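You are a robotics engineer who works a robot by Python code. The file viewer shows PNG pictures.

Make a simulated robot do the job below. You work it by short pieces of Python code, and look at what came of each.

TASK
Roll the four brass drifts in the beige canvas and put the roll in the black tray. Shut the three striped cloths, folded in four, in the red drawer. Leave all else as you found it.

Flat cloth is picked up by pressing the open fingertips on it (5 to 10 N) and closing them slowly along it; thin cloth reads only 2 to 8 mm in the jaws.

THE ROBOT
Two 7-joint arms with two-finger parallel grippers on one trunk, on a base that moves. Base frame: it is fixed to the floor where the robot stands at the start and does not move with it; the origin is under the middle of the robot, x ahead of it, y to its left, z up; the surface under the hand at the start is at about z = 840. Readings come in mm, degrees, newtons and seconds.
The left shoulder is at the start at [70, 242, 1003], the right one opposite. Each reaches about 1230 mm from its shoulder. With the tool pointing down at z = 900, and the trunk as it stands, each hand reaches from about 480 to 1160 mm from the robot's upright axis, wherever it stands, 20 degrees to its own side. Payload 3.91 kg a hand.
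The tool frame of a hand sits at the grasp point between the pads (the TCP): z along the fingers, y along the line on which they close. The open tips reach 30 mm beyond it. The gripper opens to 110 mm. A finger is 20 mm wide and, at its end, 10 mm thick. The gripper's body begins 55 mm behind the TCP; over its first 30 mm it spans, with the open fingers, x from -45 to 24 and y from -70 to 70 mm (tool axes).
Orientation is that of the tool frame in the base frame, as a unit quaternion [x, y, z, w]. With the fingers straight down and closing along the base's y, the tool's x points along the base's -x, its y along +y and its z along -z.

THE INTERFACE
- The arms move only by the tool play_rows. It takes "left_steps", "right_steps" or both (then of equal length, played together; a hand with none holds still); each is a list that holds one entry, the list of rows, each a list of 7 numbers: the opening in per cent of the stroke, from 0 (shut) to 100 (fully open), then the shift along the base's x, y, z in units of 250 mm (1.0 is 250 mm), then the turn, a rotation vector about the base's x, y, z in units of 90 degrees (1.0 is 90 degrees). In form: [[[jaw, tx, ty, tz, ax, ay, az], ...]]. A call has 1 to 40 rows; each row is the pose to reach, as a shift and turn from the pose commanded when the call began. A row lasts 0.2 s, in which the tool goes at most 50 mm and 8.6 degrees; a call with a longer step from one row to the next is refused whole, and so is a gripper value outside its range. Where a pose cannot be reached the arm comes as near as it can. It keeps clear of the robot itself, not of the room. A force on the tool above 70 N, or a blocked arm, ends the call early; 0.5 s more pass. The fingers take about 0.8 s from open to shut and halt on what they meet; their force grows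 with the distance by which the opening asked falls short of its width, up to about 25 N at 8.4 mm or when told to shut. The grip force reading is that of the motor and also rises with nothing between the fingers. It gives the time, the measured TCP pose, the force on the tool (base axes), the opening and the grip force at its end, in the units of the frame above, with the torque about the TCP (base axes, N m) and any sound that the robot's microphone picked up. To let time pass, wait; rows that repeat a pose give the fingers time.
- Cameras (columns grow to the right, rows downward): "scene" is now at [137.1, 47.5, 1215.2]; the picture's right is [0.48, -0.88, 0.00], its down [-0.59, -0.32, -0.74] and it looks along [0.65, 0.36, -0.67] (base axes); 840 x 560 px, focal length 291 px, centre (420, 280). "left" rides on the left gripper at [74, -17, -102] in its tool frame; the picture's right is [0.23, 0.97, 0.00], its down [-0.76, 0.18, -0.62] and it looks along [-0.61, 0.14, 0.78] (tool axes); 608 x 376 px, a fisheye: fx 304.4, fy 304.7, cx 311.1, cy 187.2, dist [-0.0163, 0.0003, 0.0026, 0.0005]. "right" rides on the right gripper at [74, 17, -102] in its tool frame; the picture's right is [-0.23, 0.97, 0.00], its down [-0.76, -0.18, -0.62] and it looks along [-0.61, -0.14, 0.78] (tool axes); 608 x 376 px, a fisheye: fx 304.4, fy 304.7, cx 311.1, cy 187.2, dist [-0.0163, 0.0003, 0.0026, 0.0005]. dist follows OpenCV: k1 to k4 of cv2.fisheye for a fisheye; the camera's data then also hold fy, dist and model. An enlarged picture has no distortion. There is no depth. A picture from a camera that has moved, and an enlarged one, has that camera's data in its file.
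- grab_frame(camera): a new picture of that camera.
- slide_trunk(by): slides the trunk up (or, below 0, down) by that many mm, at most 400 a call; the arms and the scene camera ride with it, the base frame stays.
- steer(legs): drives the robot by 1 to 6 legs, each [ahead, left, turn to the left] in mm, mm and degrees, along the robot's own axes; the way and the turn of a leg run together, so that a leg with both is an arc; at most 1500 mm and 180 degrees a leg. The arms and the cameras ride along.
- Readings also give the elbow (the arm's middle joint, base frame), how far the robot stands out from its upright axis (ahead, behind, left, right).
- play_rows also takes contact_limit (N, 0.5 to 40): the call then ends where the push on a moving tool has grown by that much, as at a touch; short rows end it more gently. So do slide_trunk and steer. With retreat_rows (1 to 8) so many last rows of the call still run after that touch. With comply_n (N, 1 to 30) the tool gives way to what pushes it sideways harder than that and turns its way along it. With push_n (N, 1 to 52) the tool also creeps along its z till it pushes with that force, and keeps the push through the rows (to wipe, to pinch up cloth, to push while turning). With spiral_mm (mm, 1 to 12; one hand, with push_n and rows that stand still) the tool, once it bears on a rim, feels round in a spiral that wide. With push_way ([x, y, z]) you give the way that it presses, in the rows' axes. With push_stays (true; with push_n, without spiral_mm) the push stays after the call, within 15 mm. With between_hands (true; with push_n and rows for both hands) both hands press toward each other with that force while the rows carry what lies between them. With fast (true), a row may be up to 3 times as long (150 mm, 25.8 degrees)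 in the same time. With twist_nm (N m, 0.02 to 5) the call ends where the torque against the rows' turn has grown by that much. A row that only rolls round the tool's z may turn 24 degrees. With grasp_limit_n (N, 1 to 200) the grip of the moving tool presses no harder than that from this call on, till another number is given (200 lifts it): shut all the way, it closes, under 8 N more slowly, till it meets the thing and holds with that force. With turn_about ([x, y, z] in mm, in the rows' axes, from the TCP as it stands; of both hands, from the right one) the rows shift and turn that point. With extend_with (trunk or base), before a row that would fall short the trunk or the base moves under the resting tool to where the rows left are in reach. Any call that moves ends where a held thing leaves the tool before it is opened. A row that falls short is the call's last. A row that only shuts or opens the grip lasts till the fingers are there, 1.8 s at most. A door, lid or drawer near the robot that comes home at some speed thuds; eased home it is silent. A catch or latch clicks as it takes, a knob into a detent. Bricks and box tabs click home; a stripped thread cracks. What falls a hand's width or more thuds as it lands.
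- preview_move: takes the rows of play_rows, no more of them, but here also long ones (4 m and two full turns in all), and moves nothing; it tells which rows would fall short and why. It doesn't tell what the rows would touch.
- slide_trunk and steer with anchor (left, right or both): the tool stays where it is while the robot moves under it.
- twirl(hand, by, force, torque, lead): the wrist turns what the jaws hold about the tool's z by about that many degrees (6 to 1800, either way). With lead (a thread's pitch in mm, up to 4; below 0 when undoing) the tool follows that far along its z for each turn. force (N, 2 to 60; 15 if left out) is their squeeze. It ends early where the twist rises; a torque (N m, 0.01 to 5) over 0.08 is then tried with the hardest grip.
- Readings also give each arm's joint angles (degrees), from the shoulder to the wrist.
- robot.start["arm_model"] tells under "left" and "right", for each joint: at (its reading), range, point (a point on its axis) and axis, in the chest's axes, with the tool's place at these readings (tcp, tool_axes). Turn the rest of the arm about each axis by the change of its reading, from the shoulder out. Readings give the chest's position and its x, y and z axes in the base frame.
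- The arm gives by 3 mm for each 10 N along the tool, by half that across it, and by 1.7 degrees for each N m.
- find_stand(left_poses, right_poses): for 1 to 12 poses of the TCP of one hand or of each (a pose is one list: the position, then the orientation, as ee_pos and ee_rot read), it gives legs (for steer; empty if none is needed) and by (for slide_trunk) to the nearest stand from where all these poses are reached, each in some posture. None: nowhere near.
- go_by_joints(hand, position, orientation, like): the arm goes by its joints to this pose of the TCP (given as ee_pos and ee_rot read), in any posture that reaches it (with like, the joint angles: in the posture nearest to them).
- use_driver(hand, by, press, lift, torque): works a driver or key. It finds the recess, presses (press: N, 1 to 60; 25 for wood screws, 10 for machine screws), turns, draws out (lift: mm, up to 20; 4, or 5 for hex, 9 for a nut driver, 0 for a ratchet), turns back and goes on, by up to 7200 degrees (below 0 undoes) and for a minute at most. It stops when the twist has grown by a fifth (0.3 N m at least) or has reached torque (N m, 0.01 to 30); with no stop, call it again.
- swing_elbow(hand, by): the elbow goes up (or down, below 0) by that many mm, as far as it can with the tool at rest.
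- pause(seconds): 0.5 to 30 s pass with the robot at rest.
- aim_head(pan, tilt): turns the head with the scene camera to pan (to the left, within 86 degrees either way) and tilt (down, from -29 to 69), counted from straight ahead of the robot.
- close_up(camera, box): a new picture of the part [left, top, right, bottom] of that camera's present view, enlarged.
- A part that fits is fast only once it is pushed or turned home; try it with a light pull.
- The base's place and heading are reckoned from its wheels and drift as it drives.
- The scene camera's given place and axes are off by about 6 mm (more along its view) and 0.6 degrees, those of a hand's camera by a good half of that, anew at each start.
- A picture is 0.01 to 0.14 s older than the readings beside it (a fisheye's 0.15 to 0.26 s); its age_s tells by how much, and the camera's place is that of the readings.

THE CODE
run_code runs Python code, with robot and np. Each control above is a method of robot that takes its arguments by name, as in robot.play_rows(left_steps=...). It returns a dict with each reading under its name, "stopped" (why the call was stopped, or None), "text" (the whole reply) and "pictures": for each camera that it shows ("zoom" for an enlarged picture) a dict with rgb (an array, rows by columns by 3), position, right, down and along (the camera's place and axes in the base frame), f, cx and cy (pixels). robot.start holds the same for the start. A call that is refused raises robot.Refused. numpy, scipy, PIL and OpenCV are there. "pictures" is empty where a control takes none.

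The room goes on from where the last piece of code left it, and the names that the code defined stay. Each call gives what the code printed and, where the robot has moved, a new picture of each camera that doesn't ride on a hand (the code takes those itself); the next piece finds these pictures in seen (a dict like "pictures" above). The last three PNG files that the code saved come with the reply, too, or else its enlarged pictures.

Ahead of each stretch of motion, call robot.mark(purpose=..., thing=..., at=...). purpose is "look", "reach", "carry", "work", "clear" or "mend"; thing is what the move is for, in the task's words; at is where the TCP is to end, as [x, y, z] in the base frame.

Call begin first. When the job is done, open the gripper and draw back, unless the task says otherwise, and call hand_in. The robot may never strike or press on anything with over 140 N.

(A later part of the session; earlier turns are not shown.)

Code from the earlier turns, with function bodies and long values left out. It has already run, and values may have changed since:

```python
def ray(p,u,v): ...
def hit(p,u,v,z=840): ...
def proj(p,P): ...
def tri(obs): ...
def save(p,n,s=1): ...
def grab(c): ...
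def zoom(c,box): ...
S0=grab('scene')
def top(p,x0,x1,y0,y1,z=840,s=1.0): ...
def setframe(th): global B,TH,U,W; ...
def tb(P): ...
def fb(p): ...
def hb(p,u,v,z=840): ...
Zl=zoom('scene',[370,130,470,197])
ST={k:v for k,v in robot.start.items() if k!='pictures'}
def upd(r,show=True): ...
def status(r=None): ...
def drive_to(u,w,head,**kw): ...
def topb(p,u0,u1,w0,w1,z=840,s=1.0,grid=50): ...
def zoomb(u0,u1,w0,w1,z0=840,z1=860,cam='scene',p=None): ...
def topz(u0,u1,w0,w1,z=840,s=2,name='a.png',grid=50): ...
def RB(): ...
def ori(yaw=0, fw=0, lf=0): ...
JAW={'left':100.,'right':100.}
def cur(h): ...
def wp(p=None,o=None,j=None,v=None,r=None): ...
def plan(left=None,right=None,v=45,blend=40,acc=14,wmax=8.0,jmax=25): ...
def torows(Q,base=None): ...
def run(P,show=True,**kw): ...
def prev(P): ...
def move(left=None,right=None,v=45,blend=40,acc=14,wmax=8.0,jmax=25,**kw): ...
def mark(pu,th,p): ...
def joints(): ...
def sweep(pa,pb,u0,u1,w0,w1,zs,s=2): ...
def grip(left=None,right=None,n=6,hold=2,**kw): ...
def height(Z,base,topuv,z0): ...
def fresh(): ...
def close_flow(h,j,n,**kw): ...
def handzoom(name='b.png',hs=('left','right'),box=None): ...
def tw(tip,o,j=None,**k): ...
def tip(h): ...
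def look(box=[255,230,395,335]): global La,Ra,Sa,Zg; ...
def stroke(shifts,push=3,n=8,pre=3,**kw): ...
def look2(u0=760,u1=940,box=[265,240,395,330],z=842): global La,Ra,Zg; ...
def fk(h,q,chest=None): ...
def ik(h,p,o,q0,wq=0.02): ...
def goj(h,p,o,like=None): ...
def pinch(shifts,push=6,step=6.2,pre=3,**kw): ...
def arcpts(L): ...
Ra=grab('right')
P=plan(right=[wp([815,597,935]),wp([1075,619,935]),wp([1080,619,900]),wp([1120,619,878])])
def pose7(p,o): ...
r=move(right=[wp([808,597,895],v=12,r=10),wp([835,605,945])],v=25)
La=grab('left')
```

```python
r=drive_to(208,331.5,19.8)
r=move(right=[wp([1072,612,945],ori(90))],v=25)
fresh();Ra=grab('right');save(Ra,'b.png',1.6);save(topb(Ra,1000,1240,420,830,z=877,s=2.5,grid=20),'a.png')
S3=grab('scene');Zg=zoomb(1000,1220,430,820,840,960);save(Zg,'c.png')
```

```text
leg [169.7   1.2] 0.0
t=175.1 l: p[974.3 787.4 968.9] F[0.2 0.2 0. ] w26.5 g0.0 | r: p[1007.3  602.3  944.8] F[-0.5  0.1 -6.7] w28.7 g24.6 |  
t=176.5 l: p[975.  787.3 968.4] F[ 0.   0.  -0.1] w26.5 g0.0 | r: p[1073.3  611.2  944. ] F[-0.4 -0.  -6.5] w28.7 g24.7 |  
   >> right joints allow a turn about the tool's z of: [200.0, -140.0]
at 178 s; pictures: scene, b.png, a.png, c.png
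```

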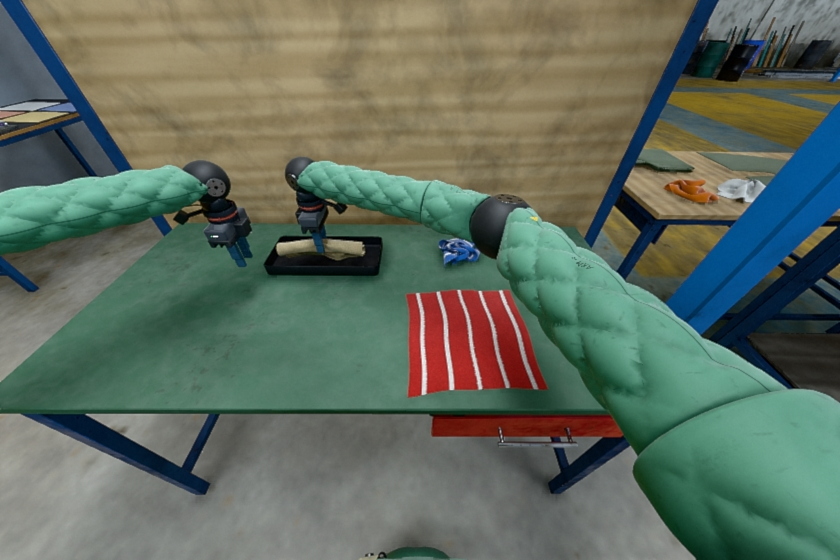

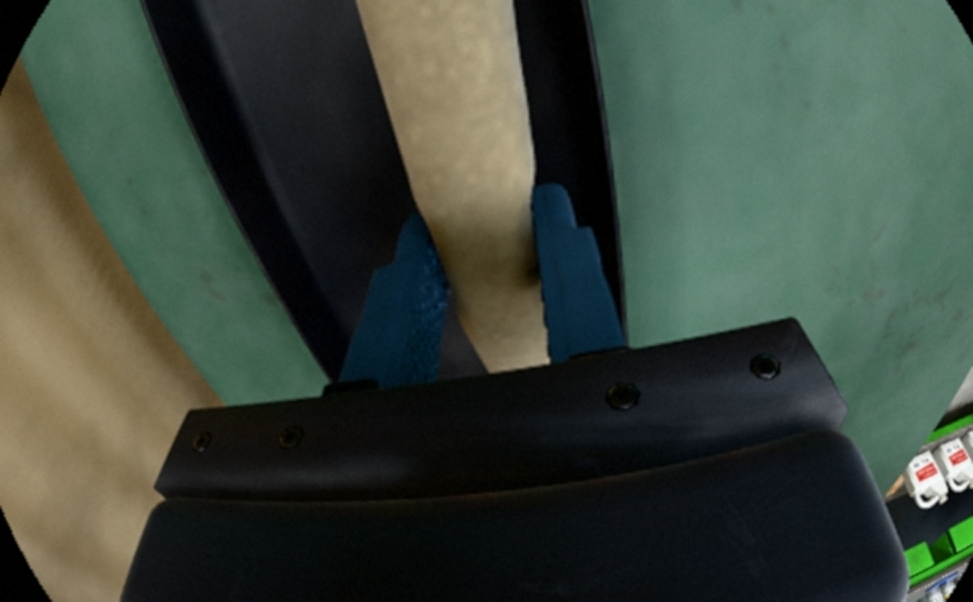

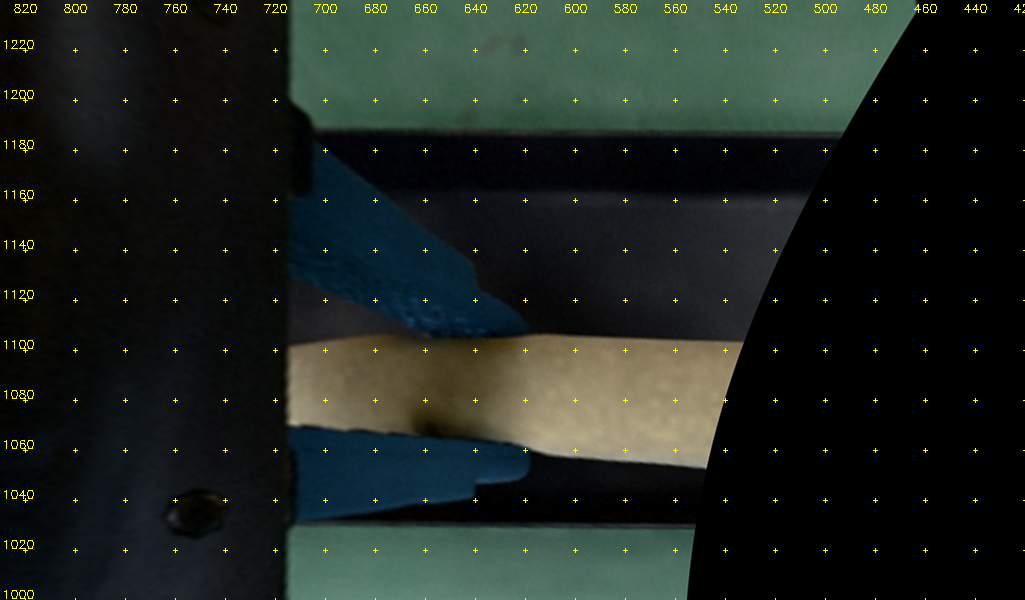

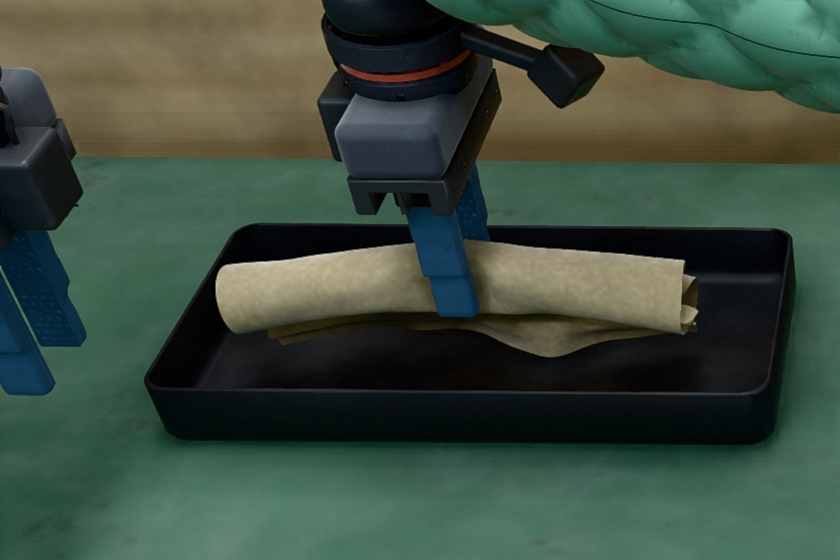

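```python
r=move(right=[wp([1066,616,905]),wp([1080,616,888]),wp([1122,616,880.5])],v=12,blend=15)
fresh();Zg=zoomb(1020,1200,440,800,840,920);save(Zg,'c.png');Ra=grab('right');save(Ra,'b.png',1.6)
```

```text
t=181.0 l: p[975.1 787.5 967.9] F[0.  0.1 0.1] w26.5 g0.1 | r: p[1121.2  616.8  883.1] F[-2.6 -0.   3.7] w27.9 g23.0 |  
   >> right joints allow a turn about the tool's z of: [210.0, -130.0]
at 181 s; pictures: scene, c.png, b.png
```

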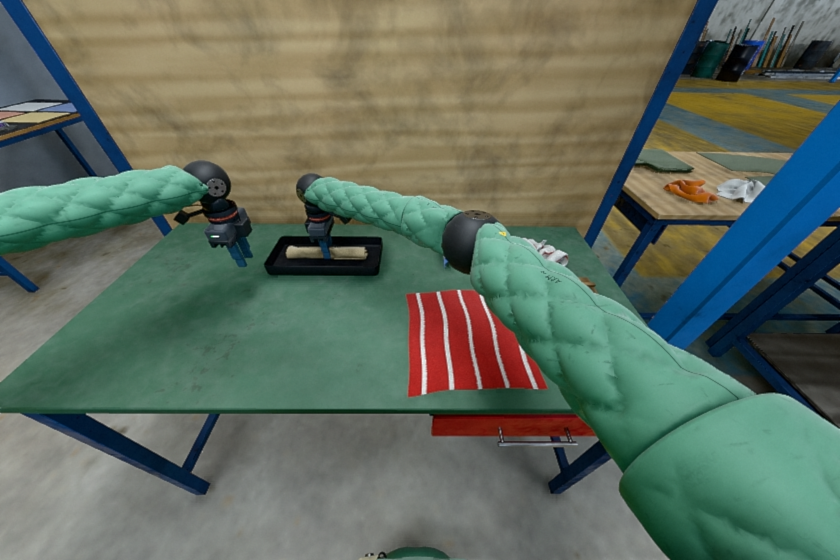

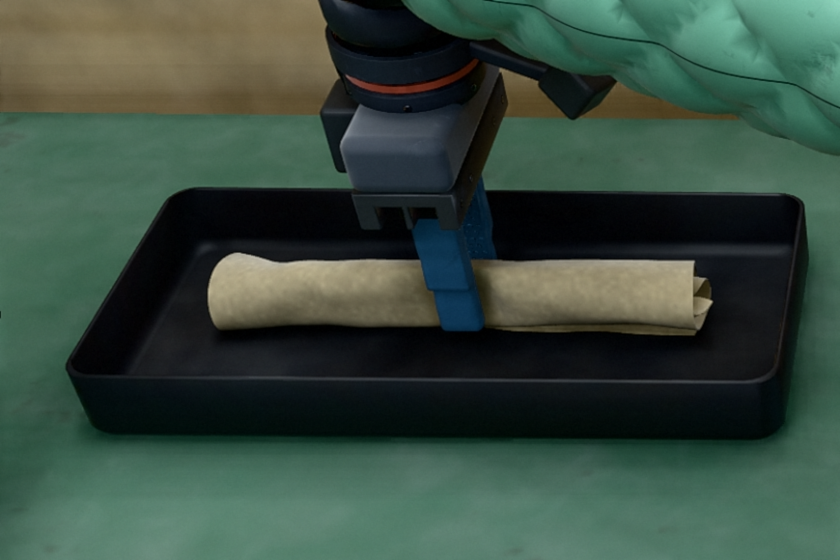

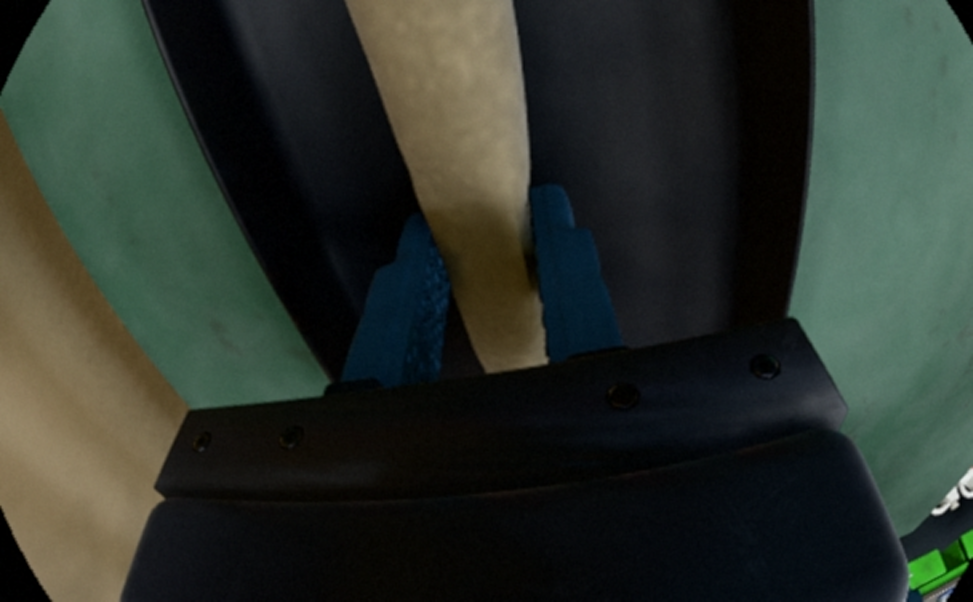

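```python
def cornersb(p,uvs,z=841): return np.array([hb(p,*uv,z) for uv in uvs])
C=cornersb(S3,[(408,397),(547,389),(510,290),(407,294)]);print(C)
save(topb(S3,620,1000,0,400,z=841,s=2,grid=50),'a.png')
P=plan(left=[wp([930,700,1000],ori(-90),30),wp([810,340,960]),wp([805,340,873]),wp([660,340,1040]),wp([830,340,880])],right=[wp([1120,616,960],ori(90),40),wp([830,70,960],ori(90),30),wp([812,68,873]),wp([660,68,1040]),wp([830,68,880])])
prev(P)
```

```text
[[646.9 355.8 841. ]
 [662.9  58.2 841. ]
 [964.8  66.4 841. ]
 [949.3 365.3 841. ]]
30 rows: every row is in reach
at 181 s; pictures: scene, a.png
```

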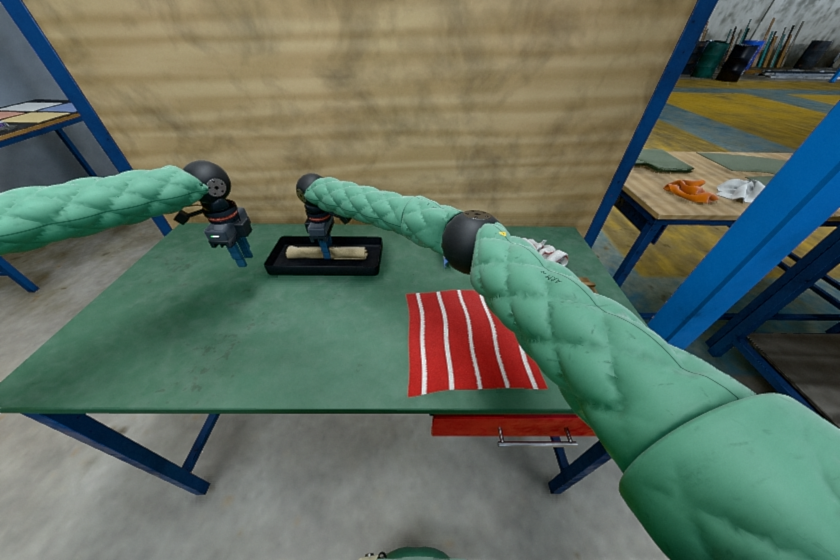

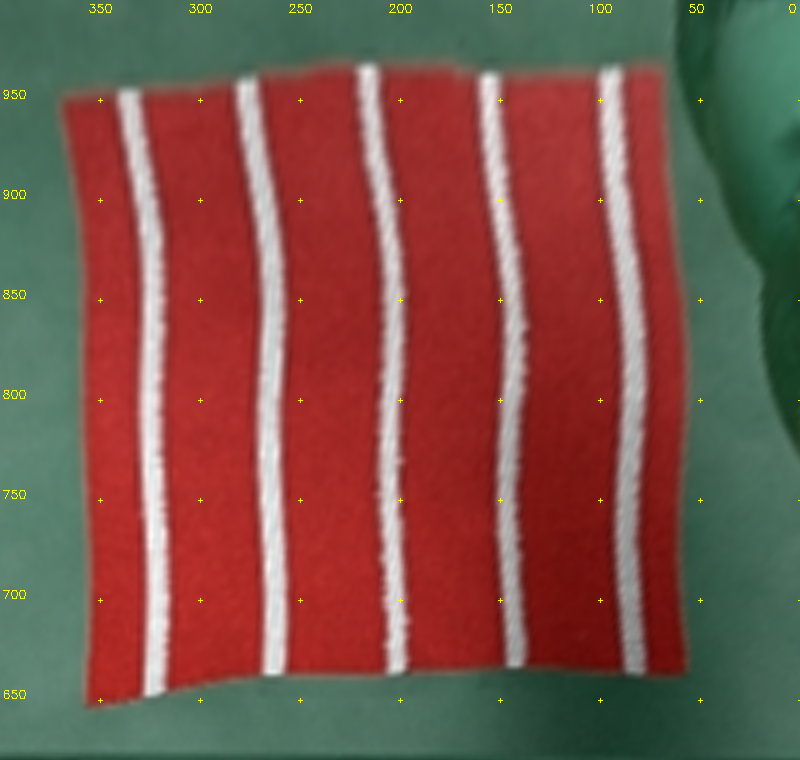

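```python
mark('clear','roll',[1121,617,950])
r=grip(right=42,n=1,hold=0)
mark('reach','red striped cloth',[812,200,873])
P=plan(left=[wp([965,785,972],ori(-90),28,r=25),wp([830,500,975],ori(-88),32),wp([801,334,935],ori(-87.3),32)],right=[wp([1121,617,955],ori(90),42,v=25,r=25),wp([880,200,975],ori(92),32),wp([814,68,935],ori(92.7),32)],blend=80)
prev(P);r=run(P);joints()
fresh();La=grab('left');Ra=grab('right');Sa=grab('scene')
save(np.hstack([topb(La,630,990,270,400,z=841.5,s=2.5,grid=20),topb(Ra,630,990,10,140,z=841.5,s=2.5,grid=20)]),'a.png')
Zg=zoomb(1020,1200,440,800,840,920);save(Zg,'c.png')
```

```text
t=182.1 l: p[975.  787.4 968.4] F[ 0.1 -0.1  0.1] w26.5 g0.1 | r: p[1121.2  615.7  883.2] F[-0.7 -0.2  0. ] w42.0 g0.0 |  
   >> right joints allow a turn about the tool's z of: [210.0, -130.0]
20 rows: every row is in reach
t=187.3 l: p[801.3 334.3 934.7] F[ 0.2 -0.1 -0.3] w32.5 g0.0 | r: p[813.7  68.8 931.8] F[-0.5 -0.1  0.3] w33.0 g0.1 |  
   >> left joints allow a turn about the tool's z of: [170.0, -170.0] / right joints allow a turn about the tool's z of: [200.0, -140.0]
left [87.4, 32.9, -98.3, 122.3, 82.6, -83.0, 2.9] elbow [ 757.7  831.6 1196. ]
right [76.8, 60.8, -86.5, 127.0, 79.3, -87.1, -27.0] elbow [ 565.1 -369.8 1157. ]
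at 187 s; pictures: scene, a.png, c.png
```

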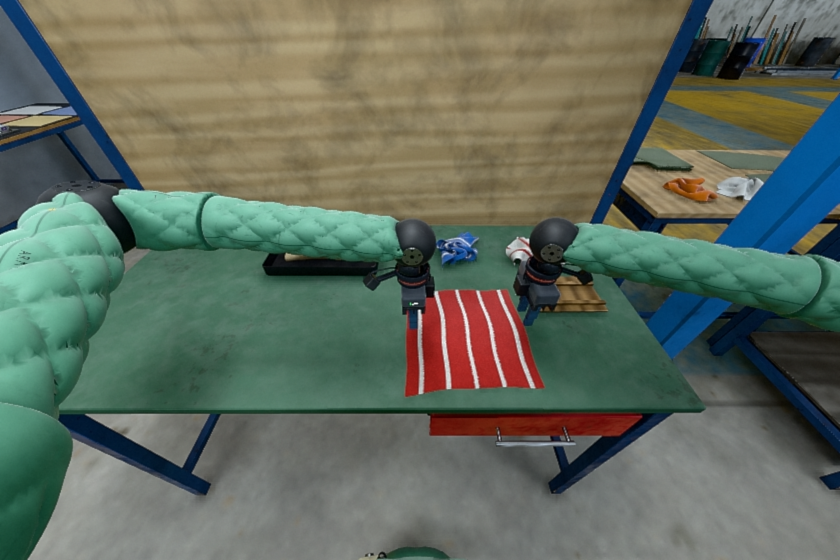

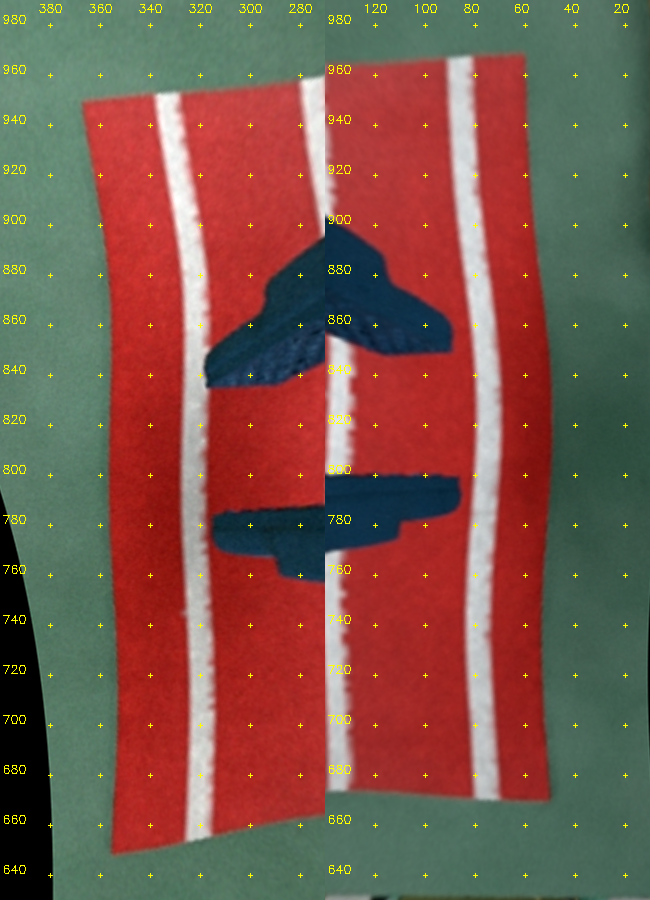

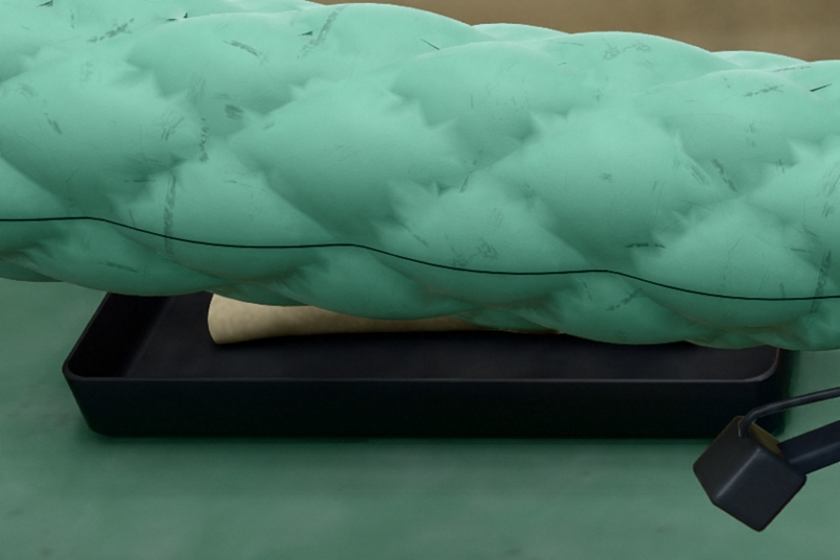

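```python
print('pillar',hb(S0,548,350,0),hb(S0,583,378,0),hb(S0,550,375,0))
ZS4=zoomb(630,990,30,380);S4=Sa;L4=La;R4b=Ra
r=move(left=[wp([799.5,339,874],ori(-86.6),32)],right=[wp([815.3,66,874.5],ori(93.4),32)],v=25)
r=pinch({'left':[0,0,0],'right':[0,0,0]},push=7)
fresh();handzoom();save(zoomb(630,990,30,380),'c.png')
```

```text
pillar [1059.2 -504.2    0. ] [ 927.3 -635.     0. ] [ 920.8 -489.5    0. ]
t=188.9 l: p[799.2 339.3 874. ] F[-0.4 -0.1 -0.1] w32.5 g0.0 | r: p[815.9  66.3 875.1] F[-0.3 -0.3  0.1] w33.0 g0.0 |  
   >> left joints allow a turn about the tool's z of: [170.0, -170.0] / right joints allow a turn about the tool's z of: [200.0, -140.0]
t=191.9 l: p[799.2 338.8 871.3] F[-0.1 -0.5  4.8] w0.0 g15.6 | r: p[816.5  66.5 871.9] F[-0.4  0.3  7.3] w2.5 g25.2 |  
   >> left joints allow a turn about the tool's z of: [170.0, -170.0] / right joints allow a turn about the tool's z of: [200.0, -140.0]
at 192 s; pictures: scene, b.png, c.png
```

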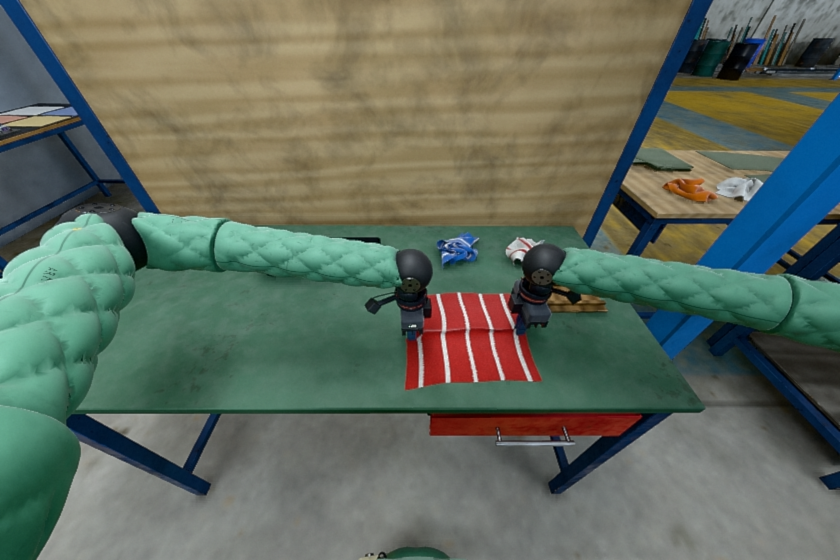

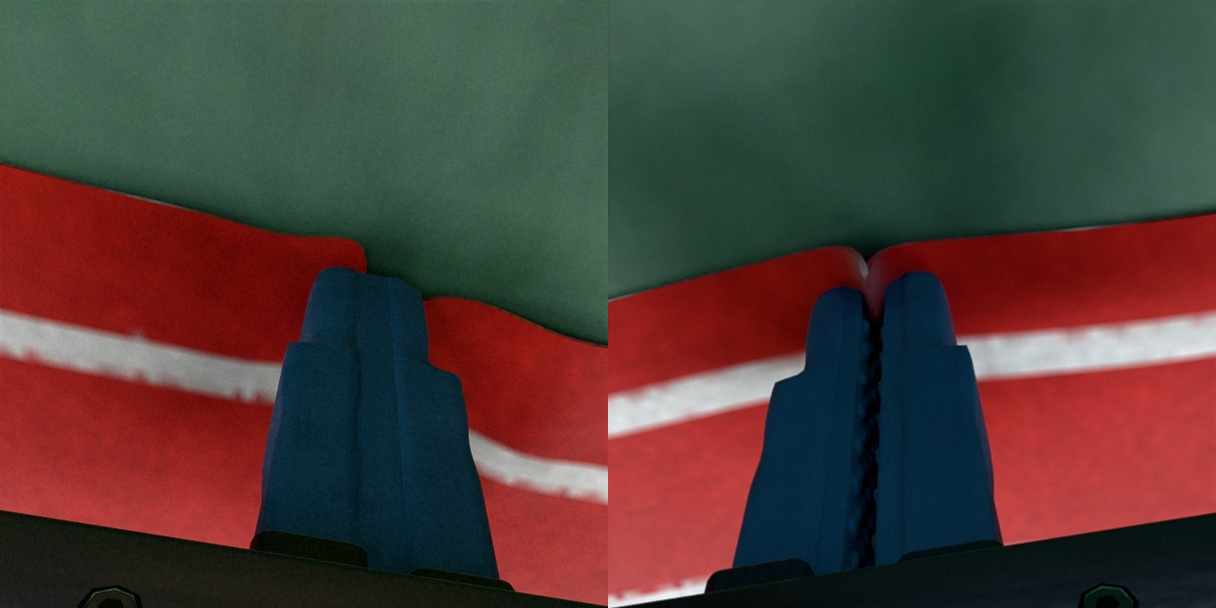

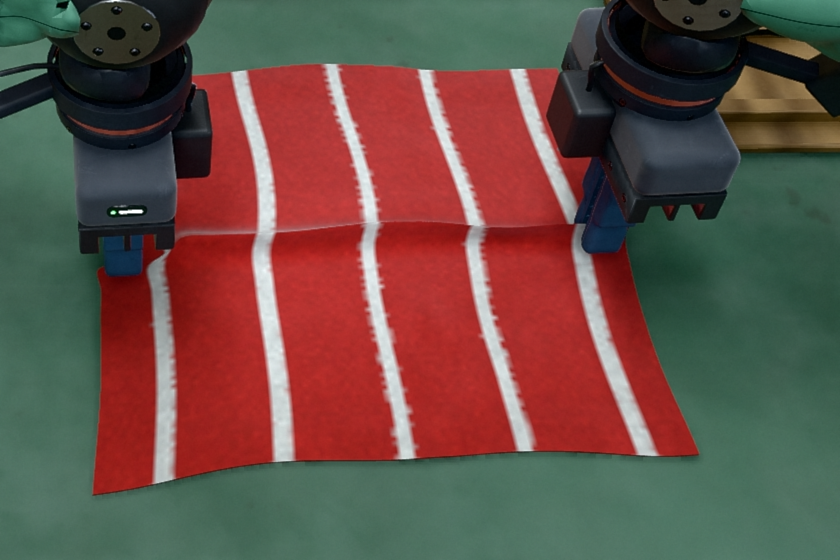

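```python
mark('mend','red striped cloth',[800,322,873])
r=move(left=[wp([799.2,339,895],None,0,r=6),wp([800,328,902],ori(-86.6),26)],v=15)
fresh();La=grab('left');save(topb(La,720,880,250,400,z=846,s=5,grid=20),'a.png');handzoom();save(zoomb(700,900,220,380),'c.png')
```

```text
t=193.3 l: p[799.8 328.2 899.7] F[-0.2  0.2 -0.4] w26.0 g0.0 | r: p[816.6  66.5 871.9] F[-0.5 -0.2  6. ] w2.5 g25.4 |  
   >> left joints allow a turn about the tool's z of: [170.0, -170.0]
at 193 s; pictures: scene, a.png, b.png, c.png
```

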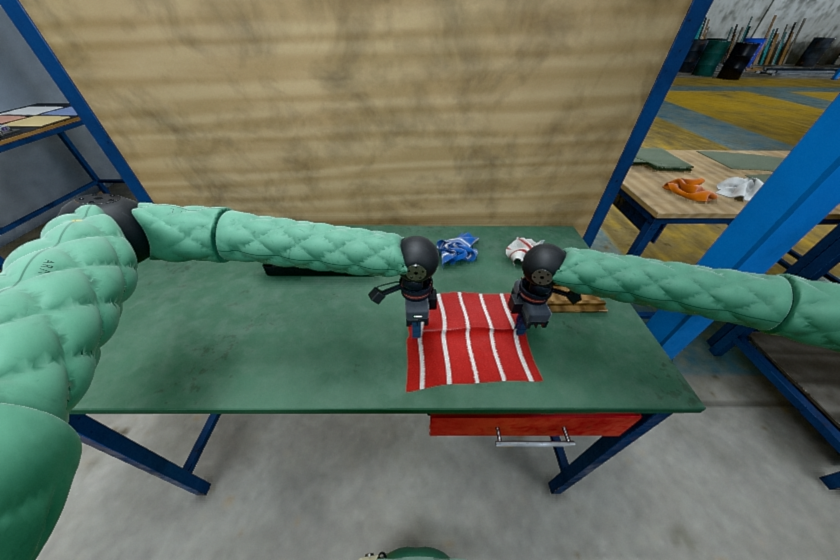

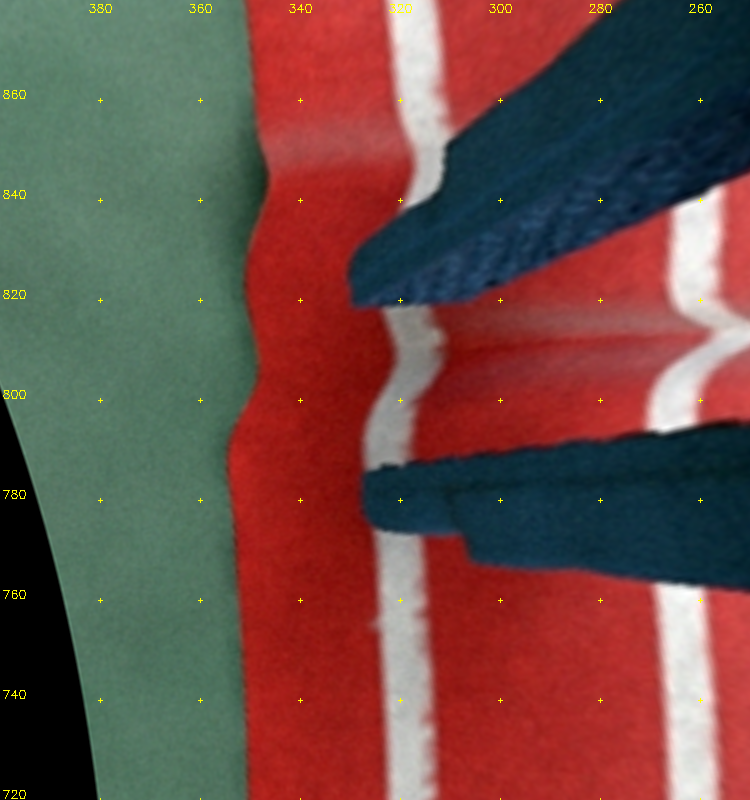

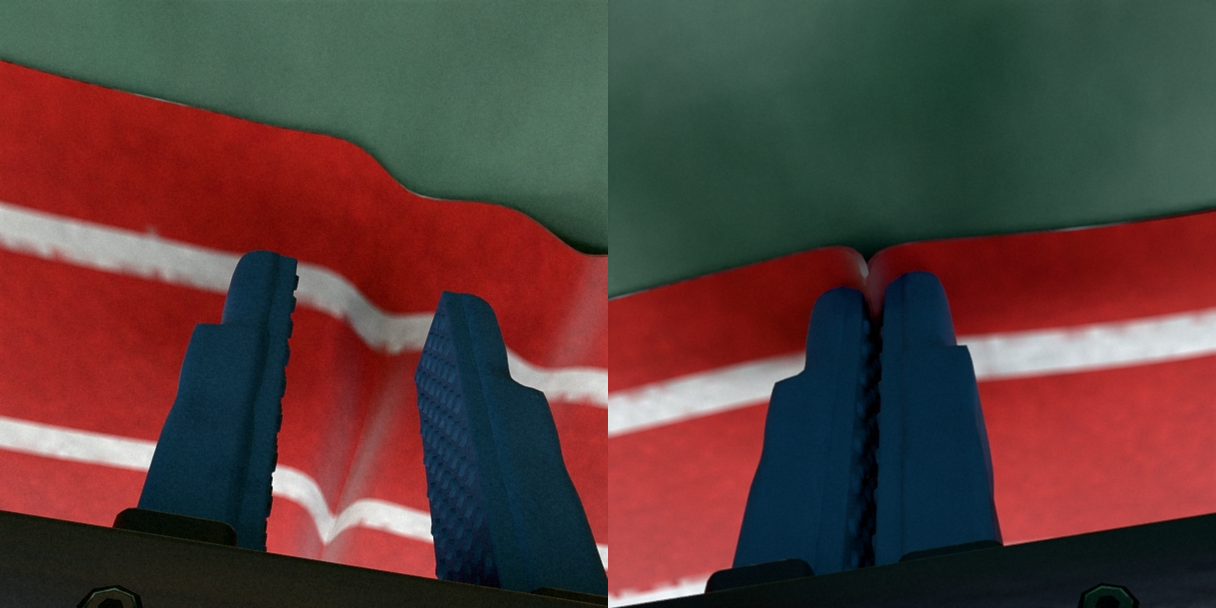

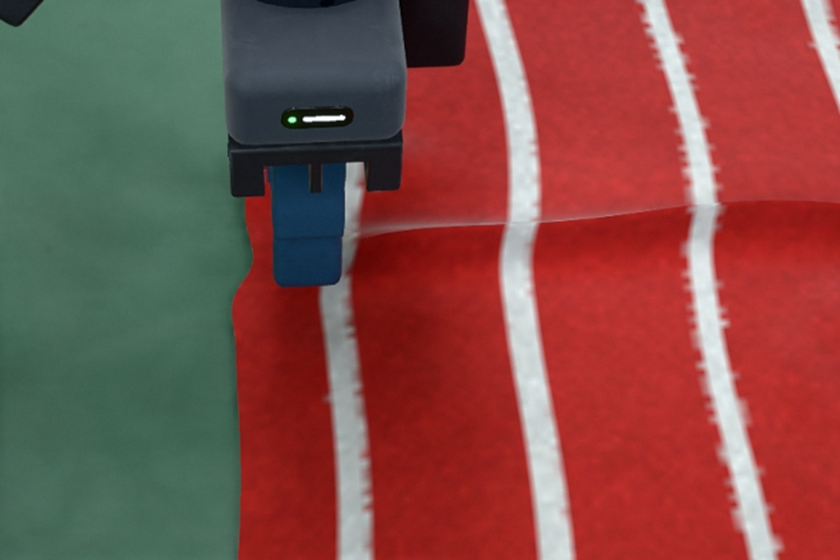

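```python
save(topb(La,630,990,240,400,z=841.5,s=3,grid=10),'a.png')
```

```text
at 193 s; pictures: a.png
```

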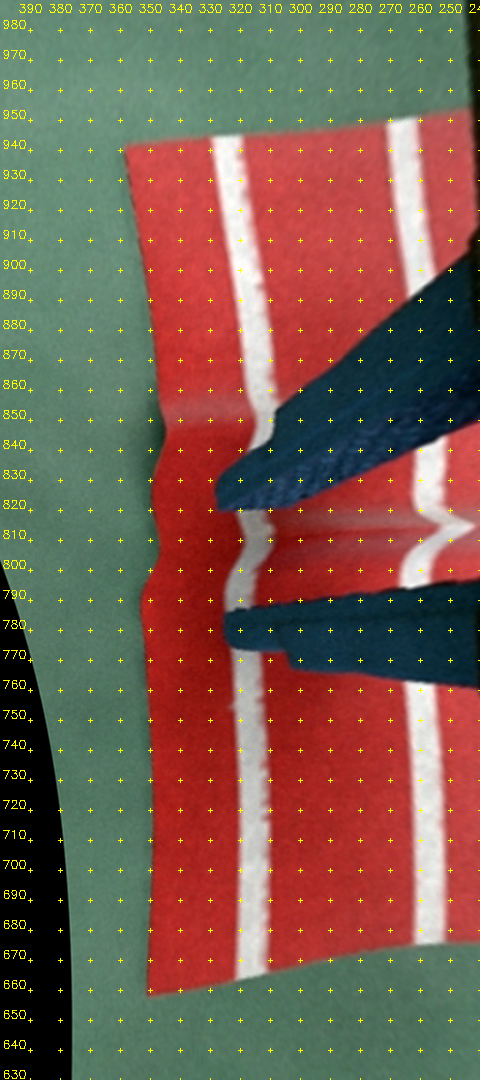

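```python
def pinch(shifts,push=8,step=4.4,pre=4,**kw):
    j0=min(JAW[h]*1.1 for h in shifts);n=int(max(1,np.floor((j0-7)/step)));args={}
    for h,s in shifts.items():
        s=np.array(s,float);J=JAW[h]*1.1;rows=[[JAW[h],0,0,0,0,0,0]]*pre
        for j in list(np.linspace(J,7,n+1)[1:])+[0,0]:
            rows.append([float(j/1.1)]+[float(x) for x in fb(s*(1-j/J))/250]+[0,0,0])
        args[h+'_steps']=[rows];JAW[h]=0.
    return upd(robot.play_rows(**args,push_n=push,**kw))
r=move(left=[wp([807.5,327,890],ori(-87),40),wp([807.5,327,872])],v=15,blend=5)
r=pinch({'left':[0,0,0]})
fresh();handzoom();save(zoomb(630,990,30,380),'c.png')
```

```text
t=194.7 l: p[807.5 327.1 871.9] F[0.  0.3 0.3] w41.2 g0.2 | r: p[816.6  66.5 871.9] F[-0.4 -0.   6.3] w2.5 g24.8 |  
   >> left joints allow a turn about the tool's z of: [170.0, -170.0]
t=199.1 l: p[808.  327.1 871.1] F[-1.1 -0.3  8. ] w2.7 g21.7 | r: p[816.5  66.5 871.9] F[-0.3  0.1  6.3] w2.5 g25.4 |  
   >> left joints allow a turn about the tool's z of: [170.0, -180.0]
at 199 s; pictures: scene, b.png, c.png
```

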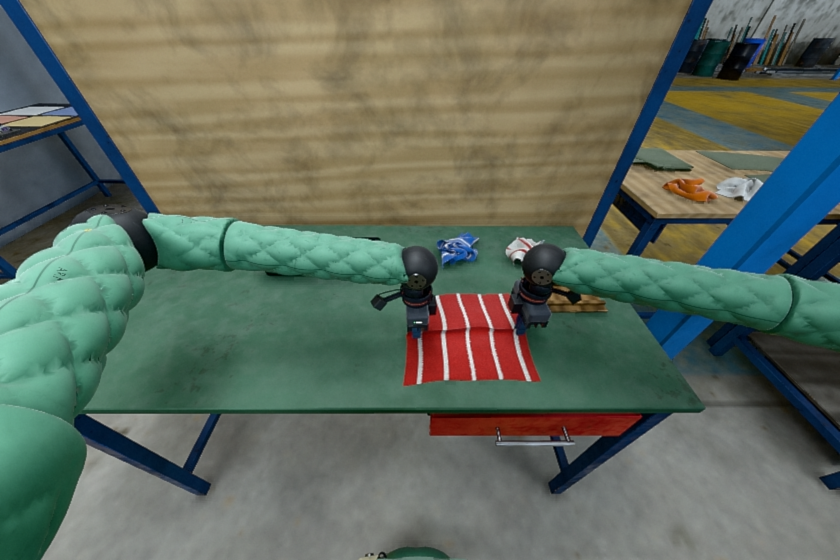

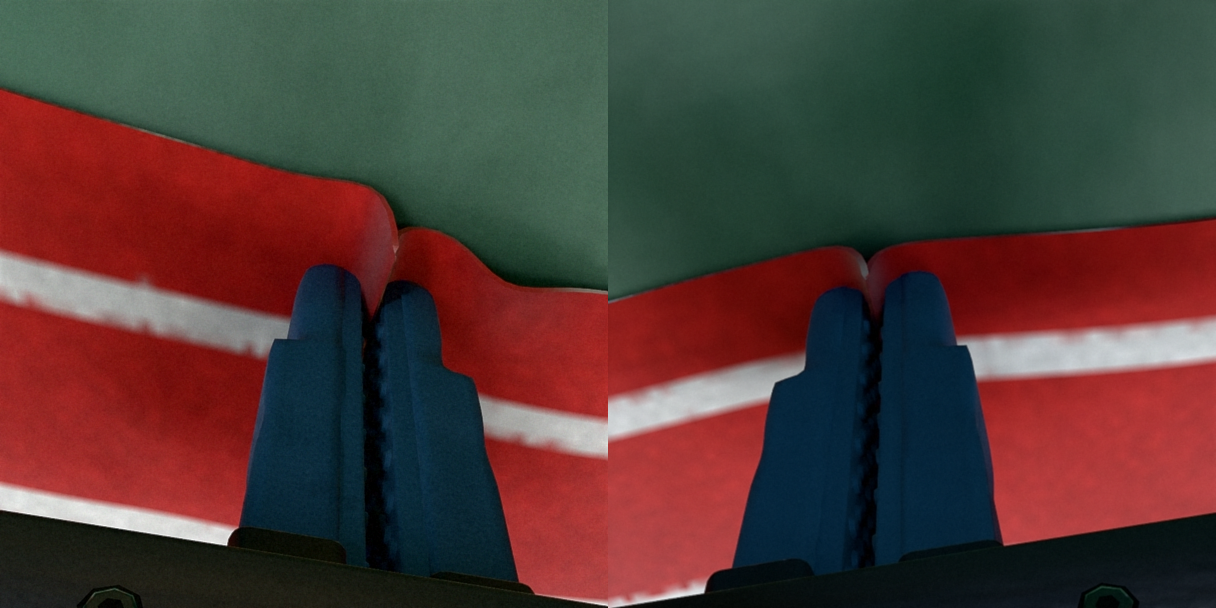

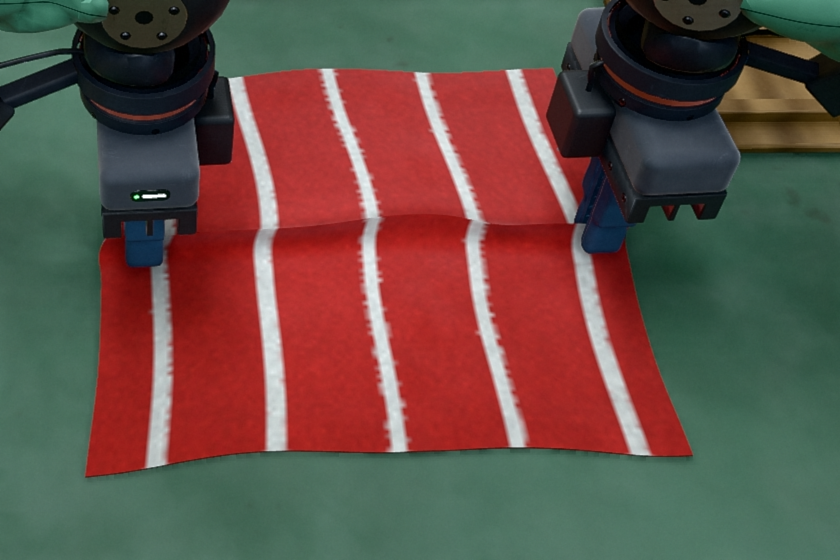

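```python
mark('work','red striped cloth',[830,198,875])
r=move(left=[wp([800,328,905],ori(-88)),wp([745,329,1005],ori(-90)),wp([660,329,1030])],right=[wp([808,66,905],ori(92)),wp([748,66,1008],ori(90)),wp([660,66,1033])],v=30,blend=40)
fresh();look([380,250,620,420]);save(np.hstack([zoom('left',[200,60,470,290])['rgb'],zoom('right',[140,60,410,290])['rgb']]),'a.png')
```

```text
t=201.6 l: p[ 665.1  329.2 1025.4] F[-0.2 -1.1 -0.6] w2.5 g21.5 | r: p[ 673.5   65.8 1026.1] F[-0.7  0.9 -0.1] w2.5 g24.9 |  
   >> right hand out of reach, approached as far as the arm can: row 10 (row 10: joint 4 at its end (1 is at the shoulder); short by 9.0 mm and 0.0 degrees) / left joints allow a turn about the tool's z of: [180.0, -150.0] / right joints allow a turn about the tool's z of: [180.0, -150.0]
at 203 s; pictures: scene, b.png, c.png, a.png
```

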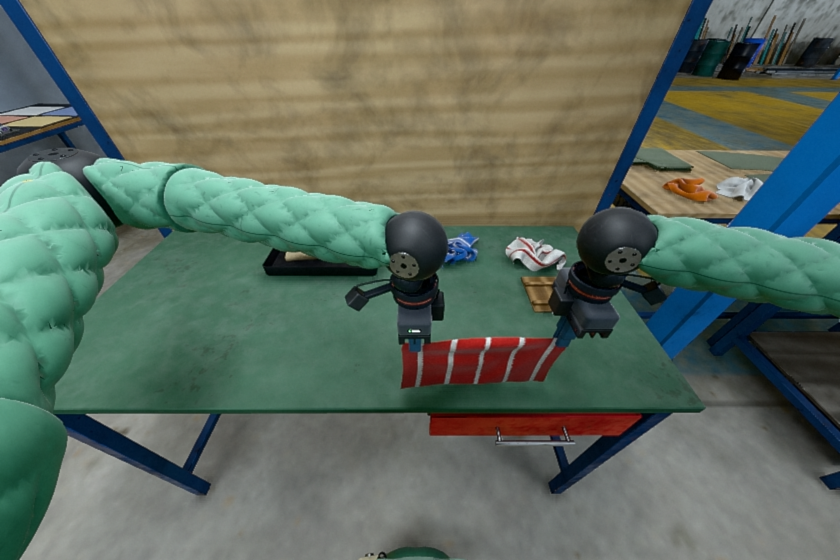

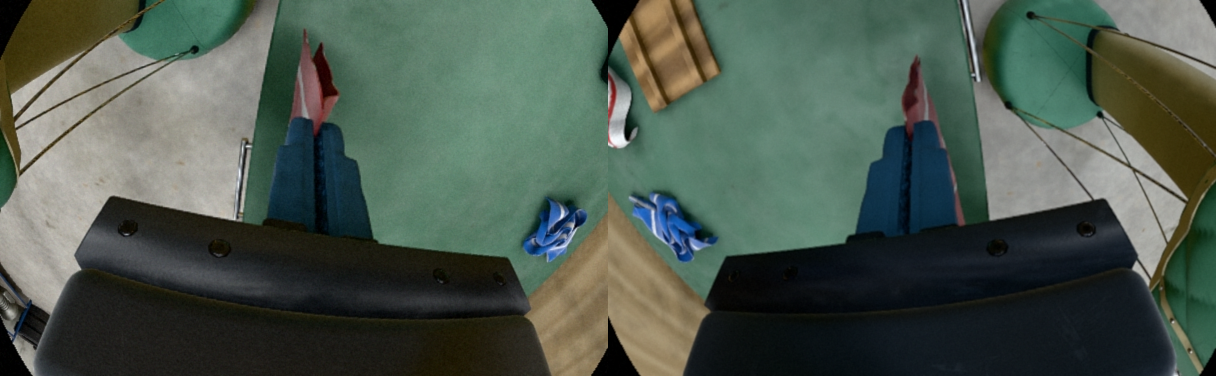

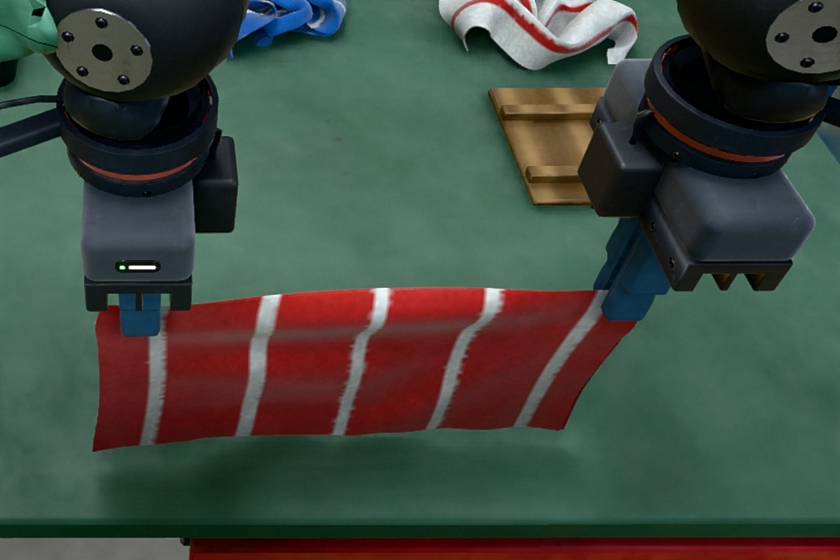

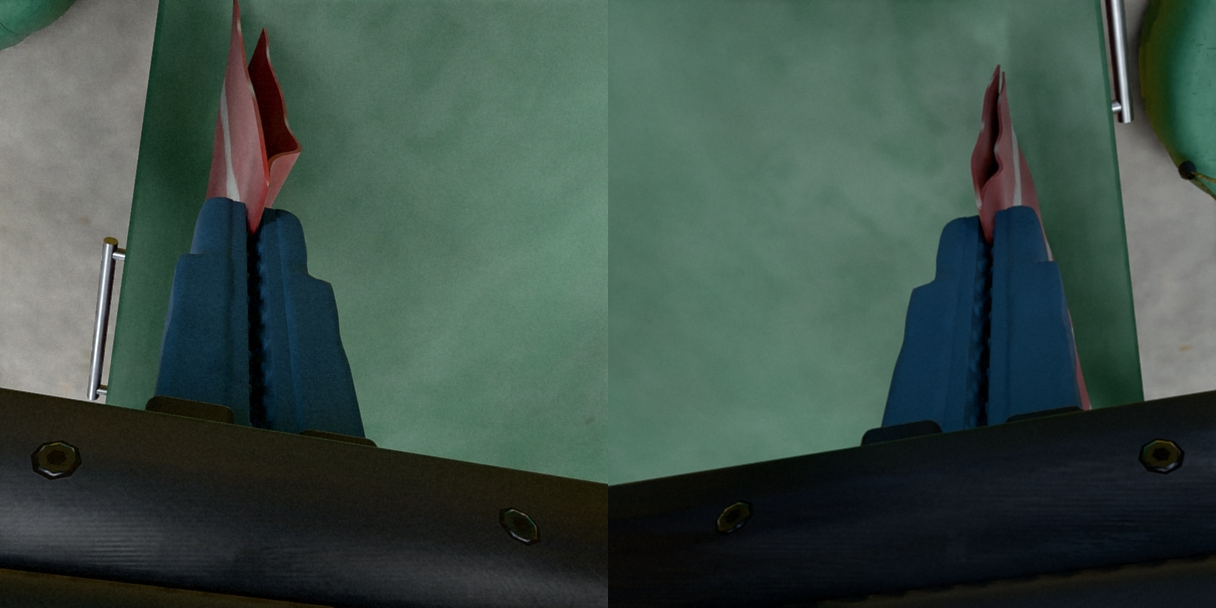

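```python
path=[(694,974,0),(735,925,-10),(785,878,-26),(826,853,-40)]
r=move(left=[tw([u,329,z],ori(-90,fw=a)) for u,z,a in path],right=[tw([u,66,z],ori(90,fw=a)) for u,z,a in path],v=20,blend=30,wmax=6)
fresh();print(tip('left'),tip('right'));look([380,250,620,420]);save(np.hstack([zoom('left',[60,20,400,260])['rgb'],zoom('right',[210,20,550,260])['rgb']]),'a.png')
```

```text
t=207.0 l: p[845.4 328.6 875.8] F[-1.2 -1.5  0.7] w2.5 g22.0 | r: p[844.7  65.3 876.2] F[-0.9  1.4  0.5] w2.5 g25.0 |  
   >> left joints allow a turn about the tool's z of: [150.0, -220.0] / right joints allow a turn about the tool's z of: [210.0, -140.0]
[826.2 328.7 852.7] [825.4  65.3 853.2]
at 208 s; pictures: scene, b.png, c.png, a.png
```

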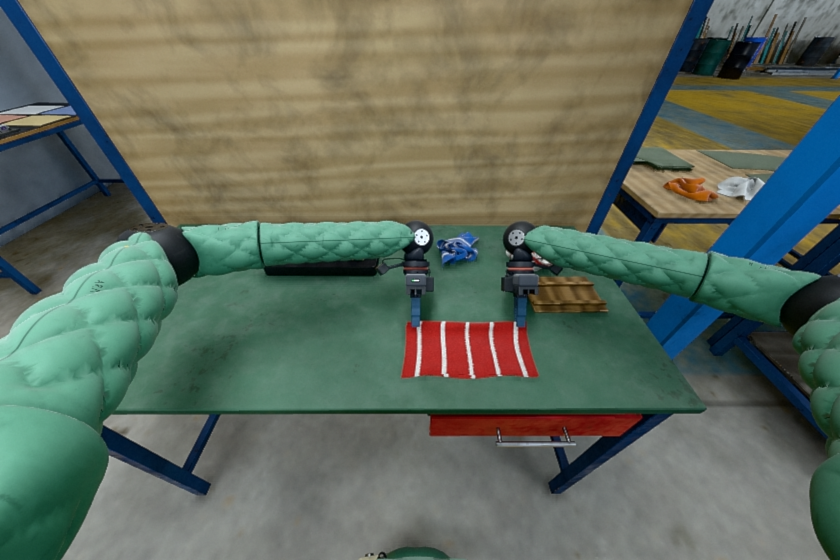

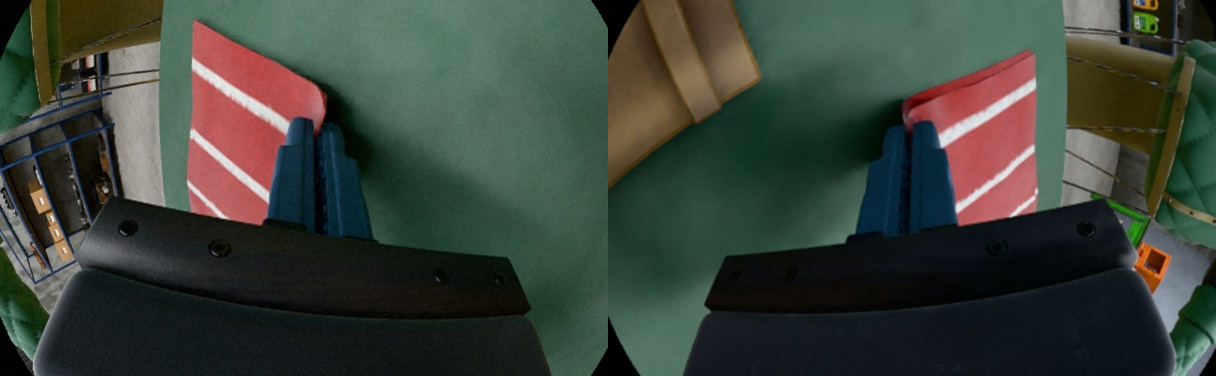

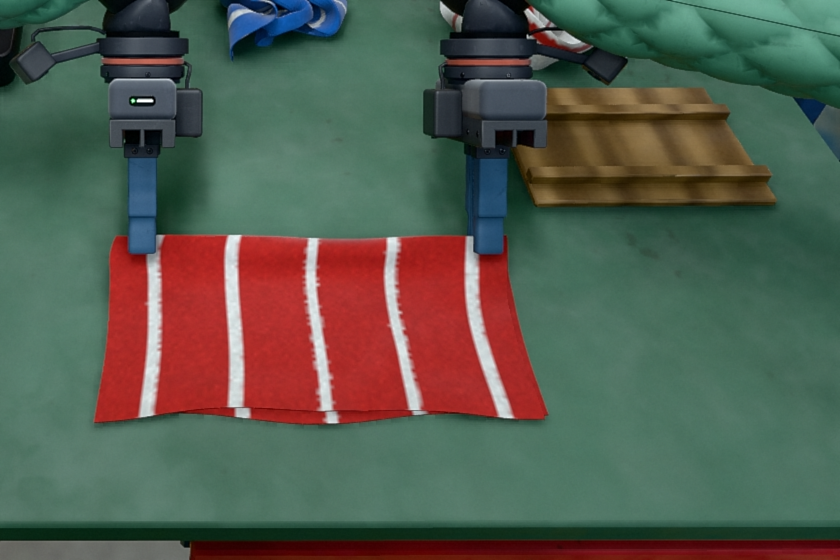

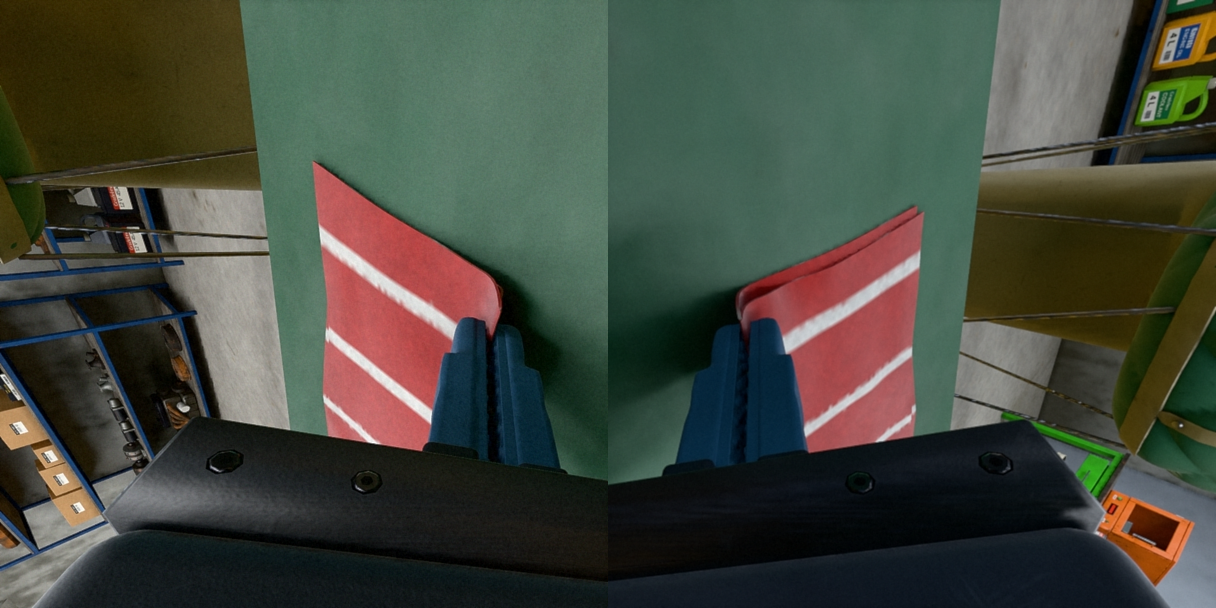

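```python
ZB1=zoom('scene',[428,224,490,270]);save(ZB1,'a.png',1.3)
save(Zl,'b.png')
save(topb(ZB1,1000,1260,60,320,z=855,s=3.5,grid=20),'c.png')
```

```text
at 212 s; pictures: a.png, b.png, c.png
```

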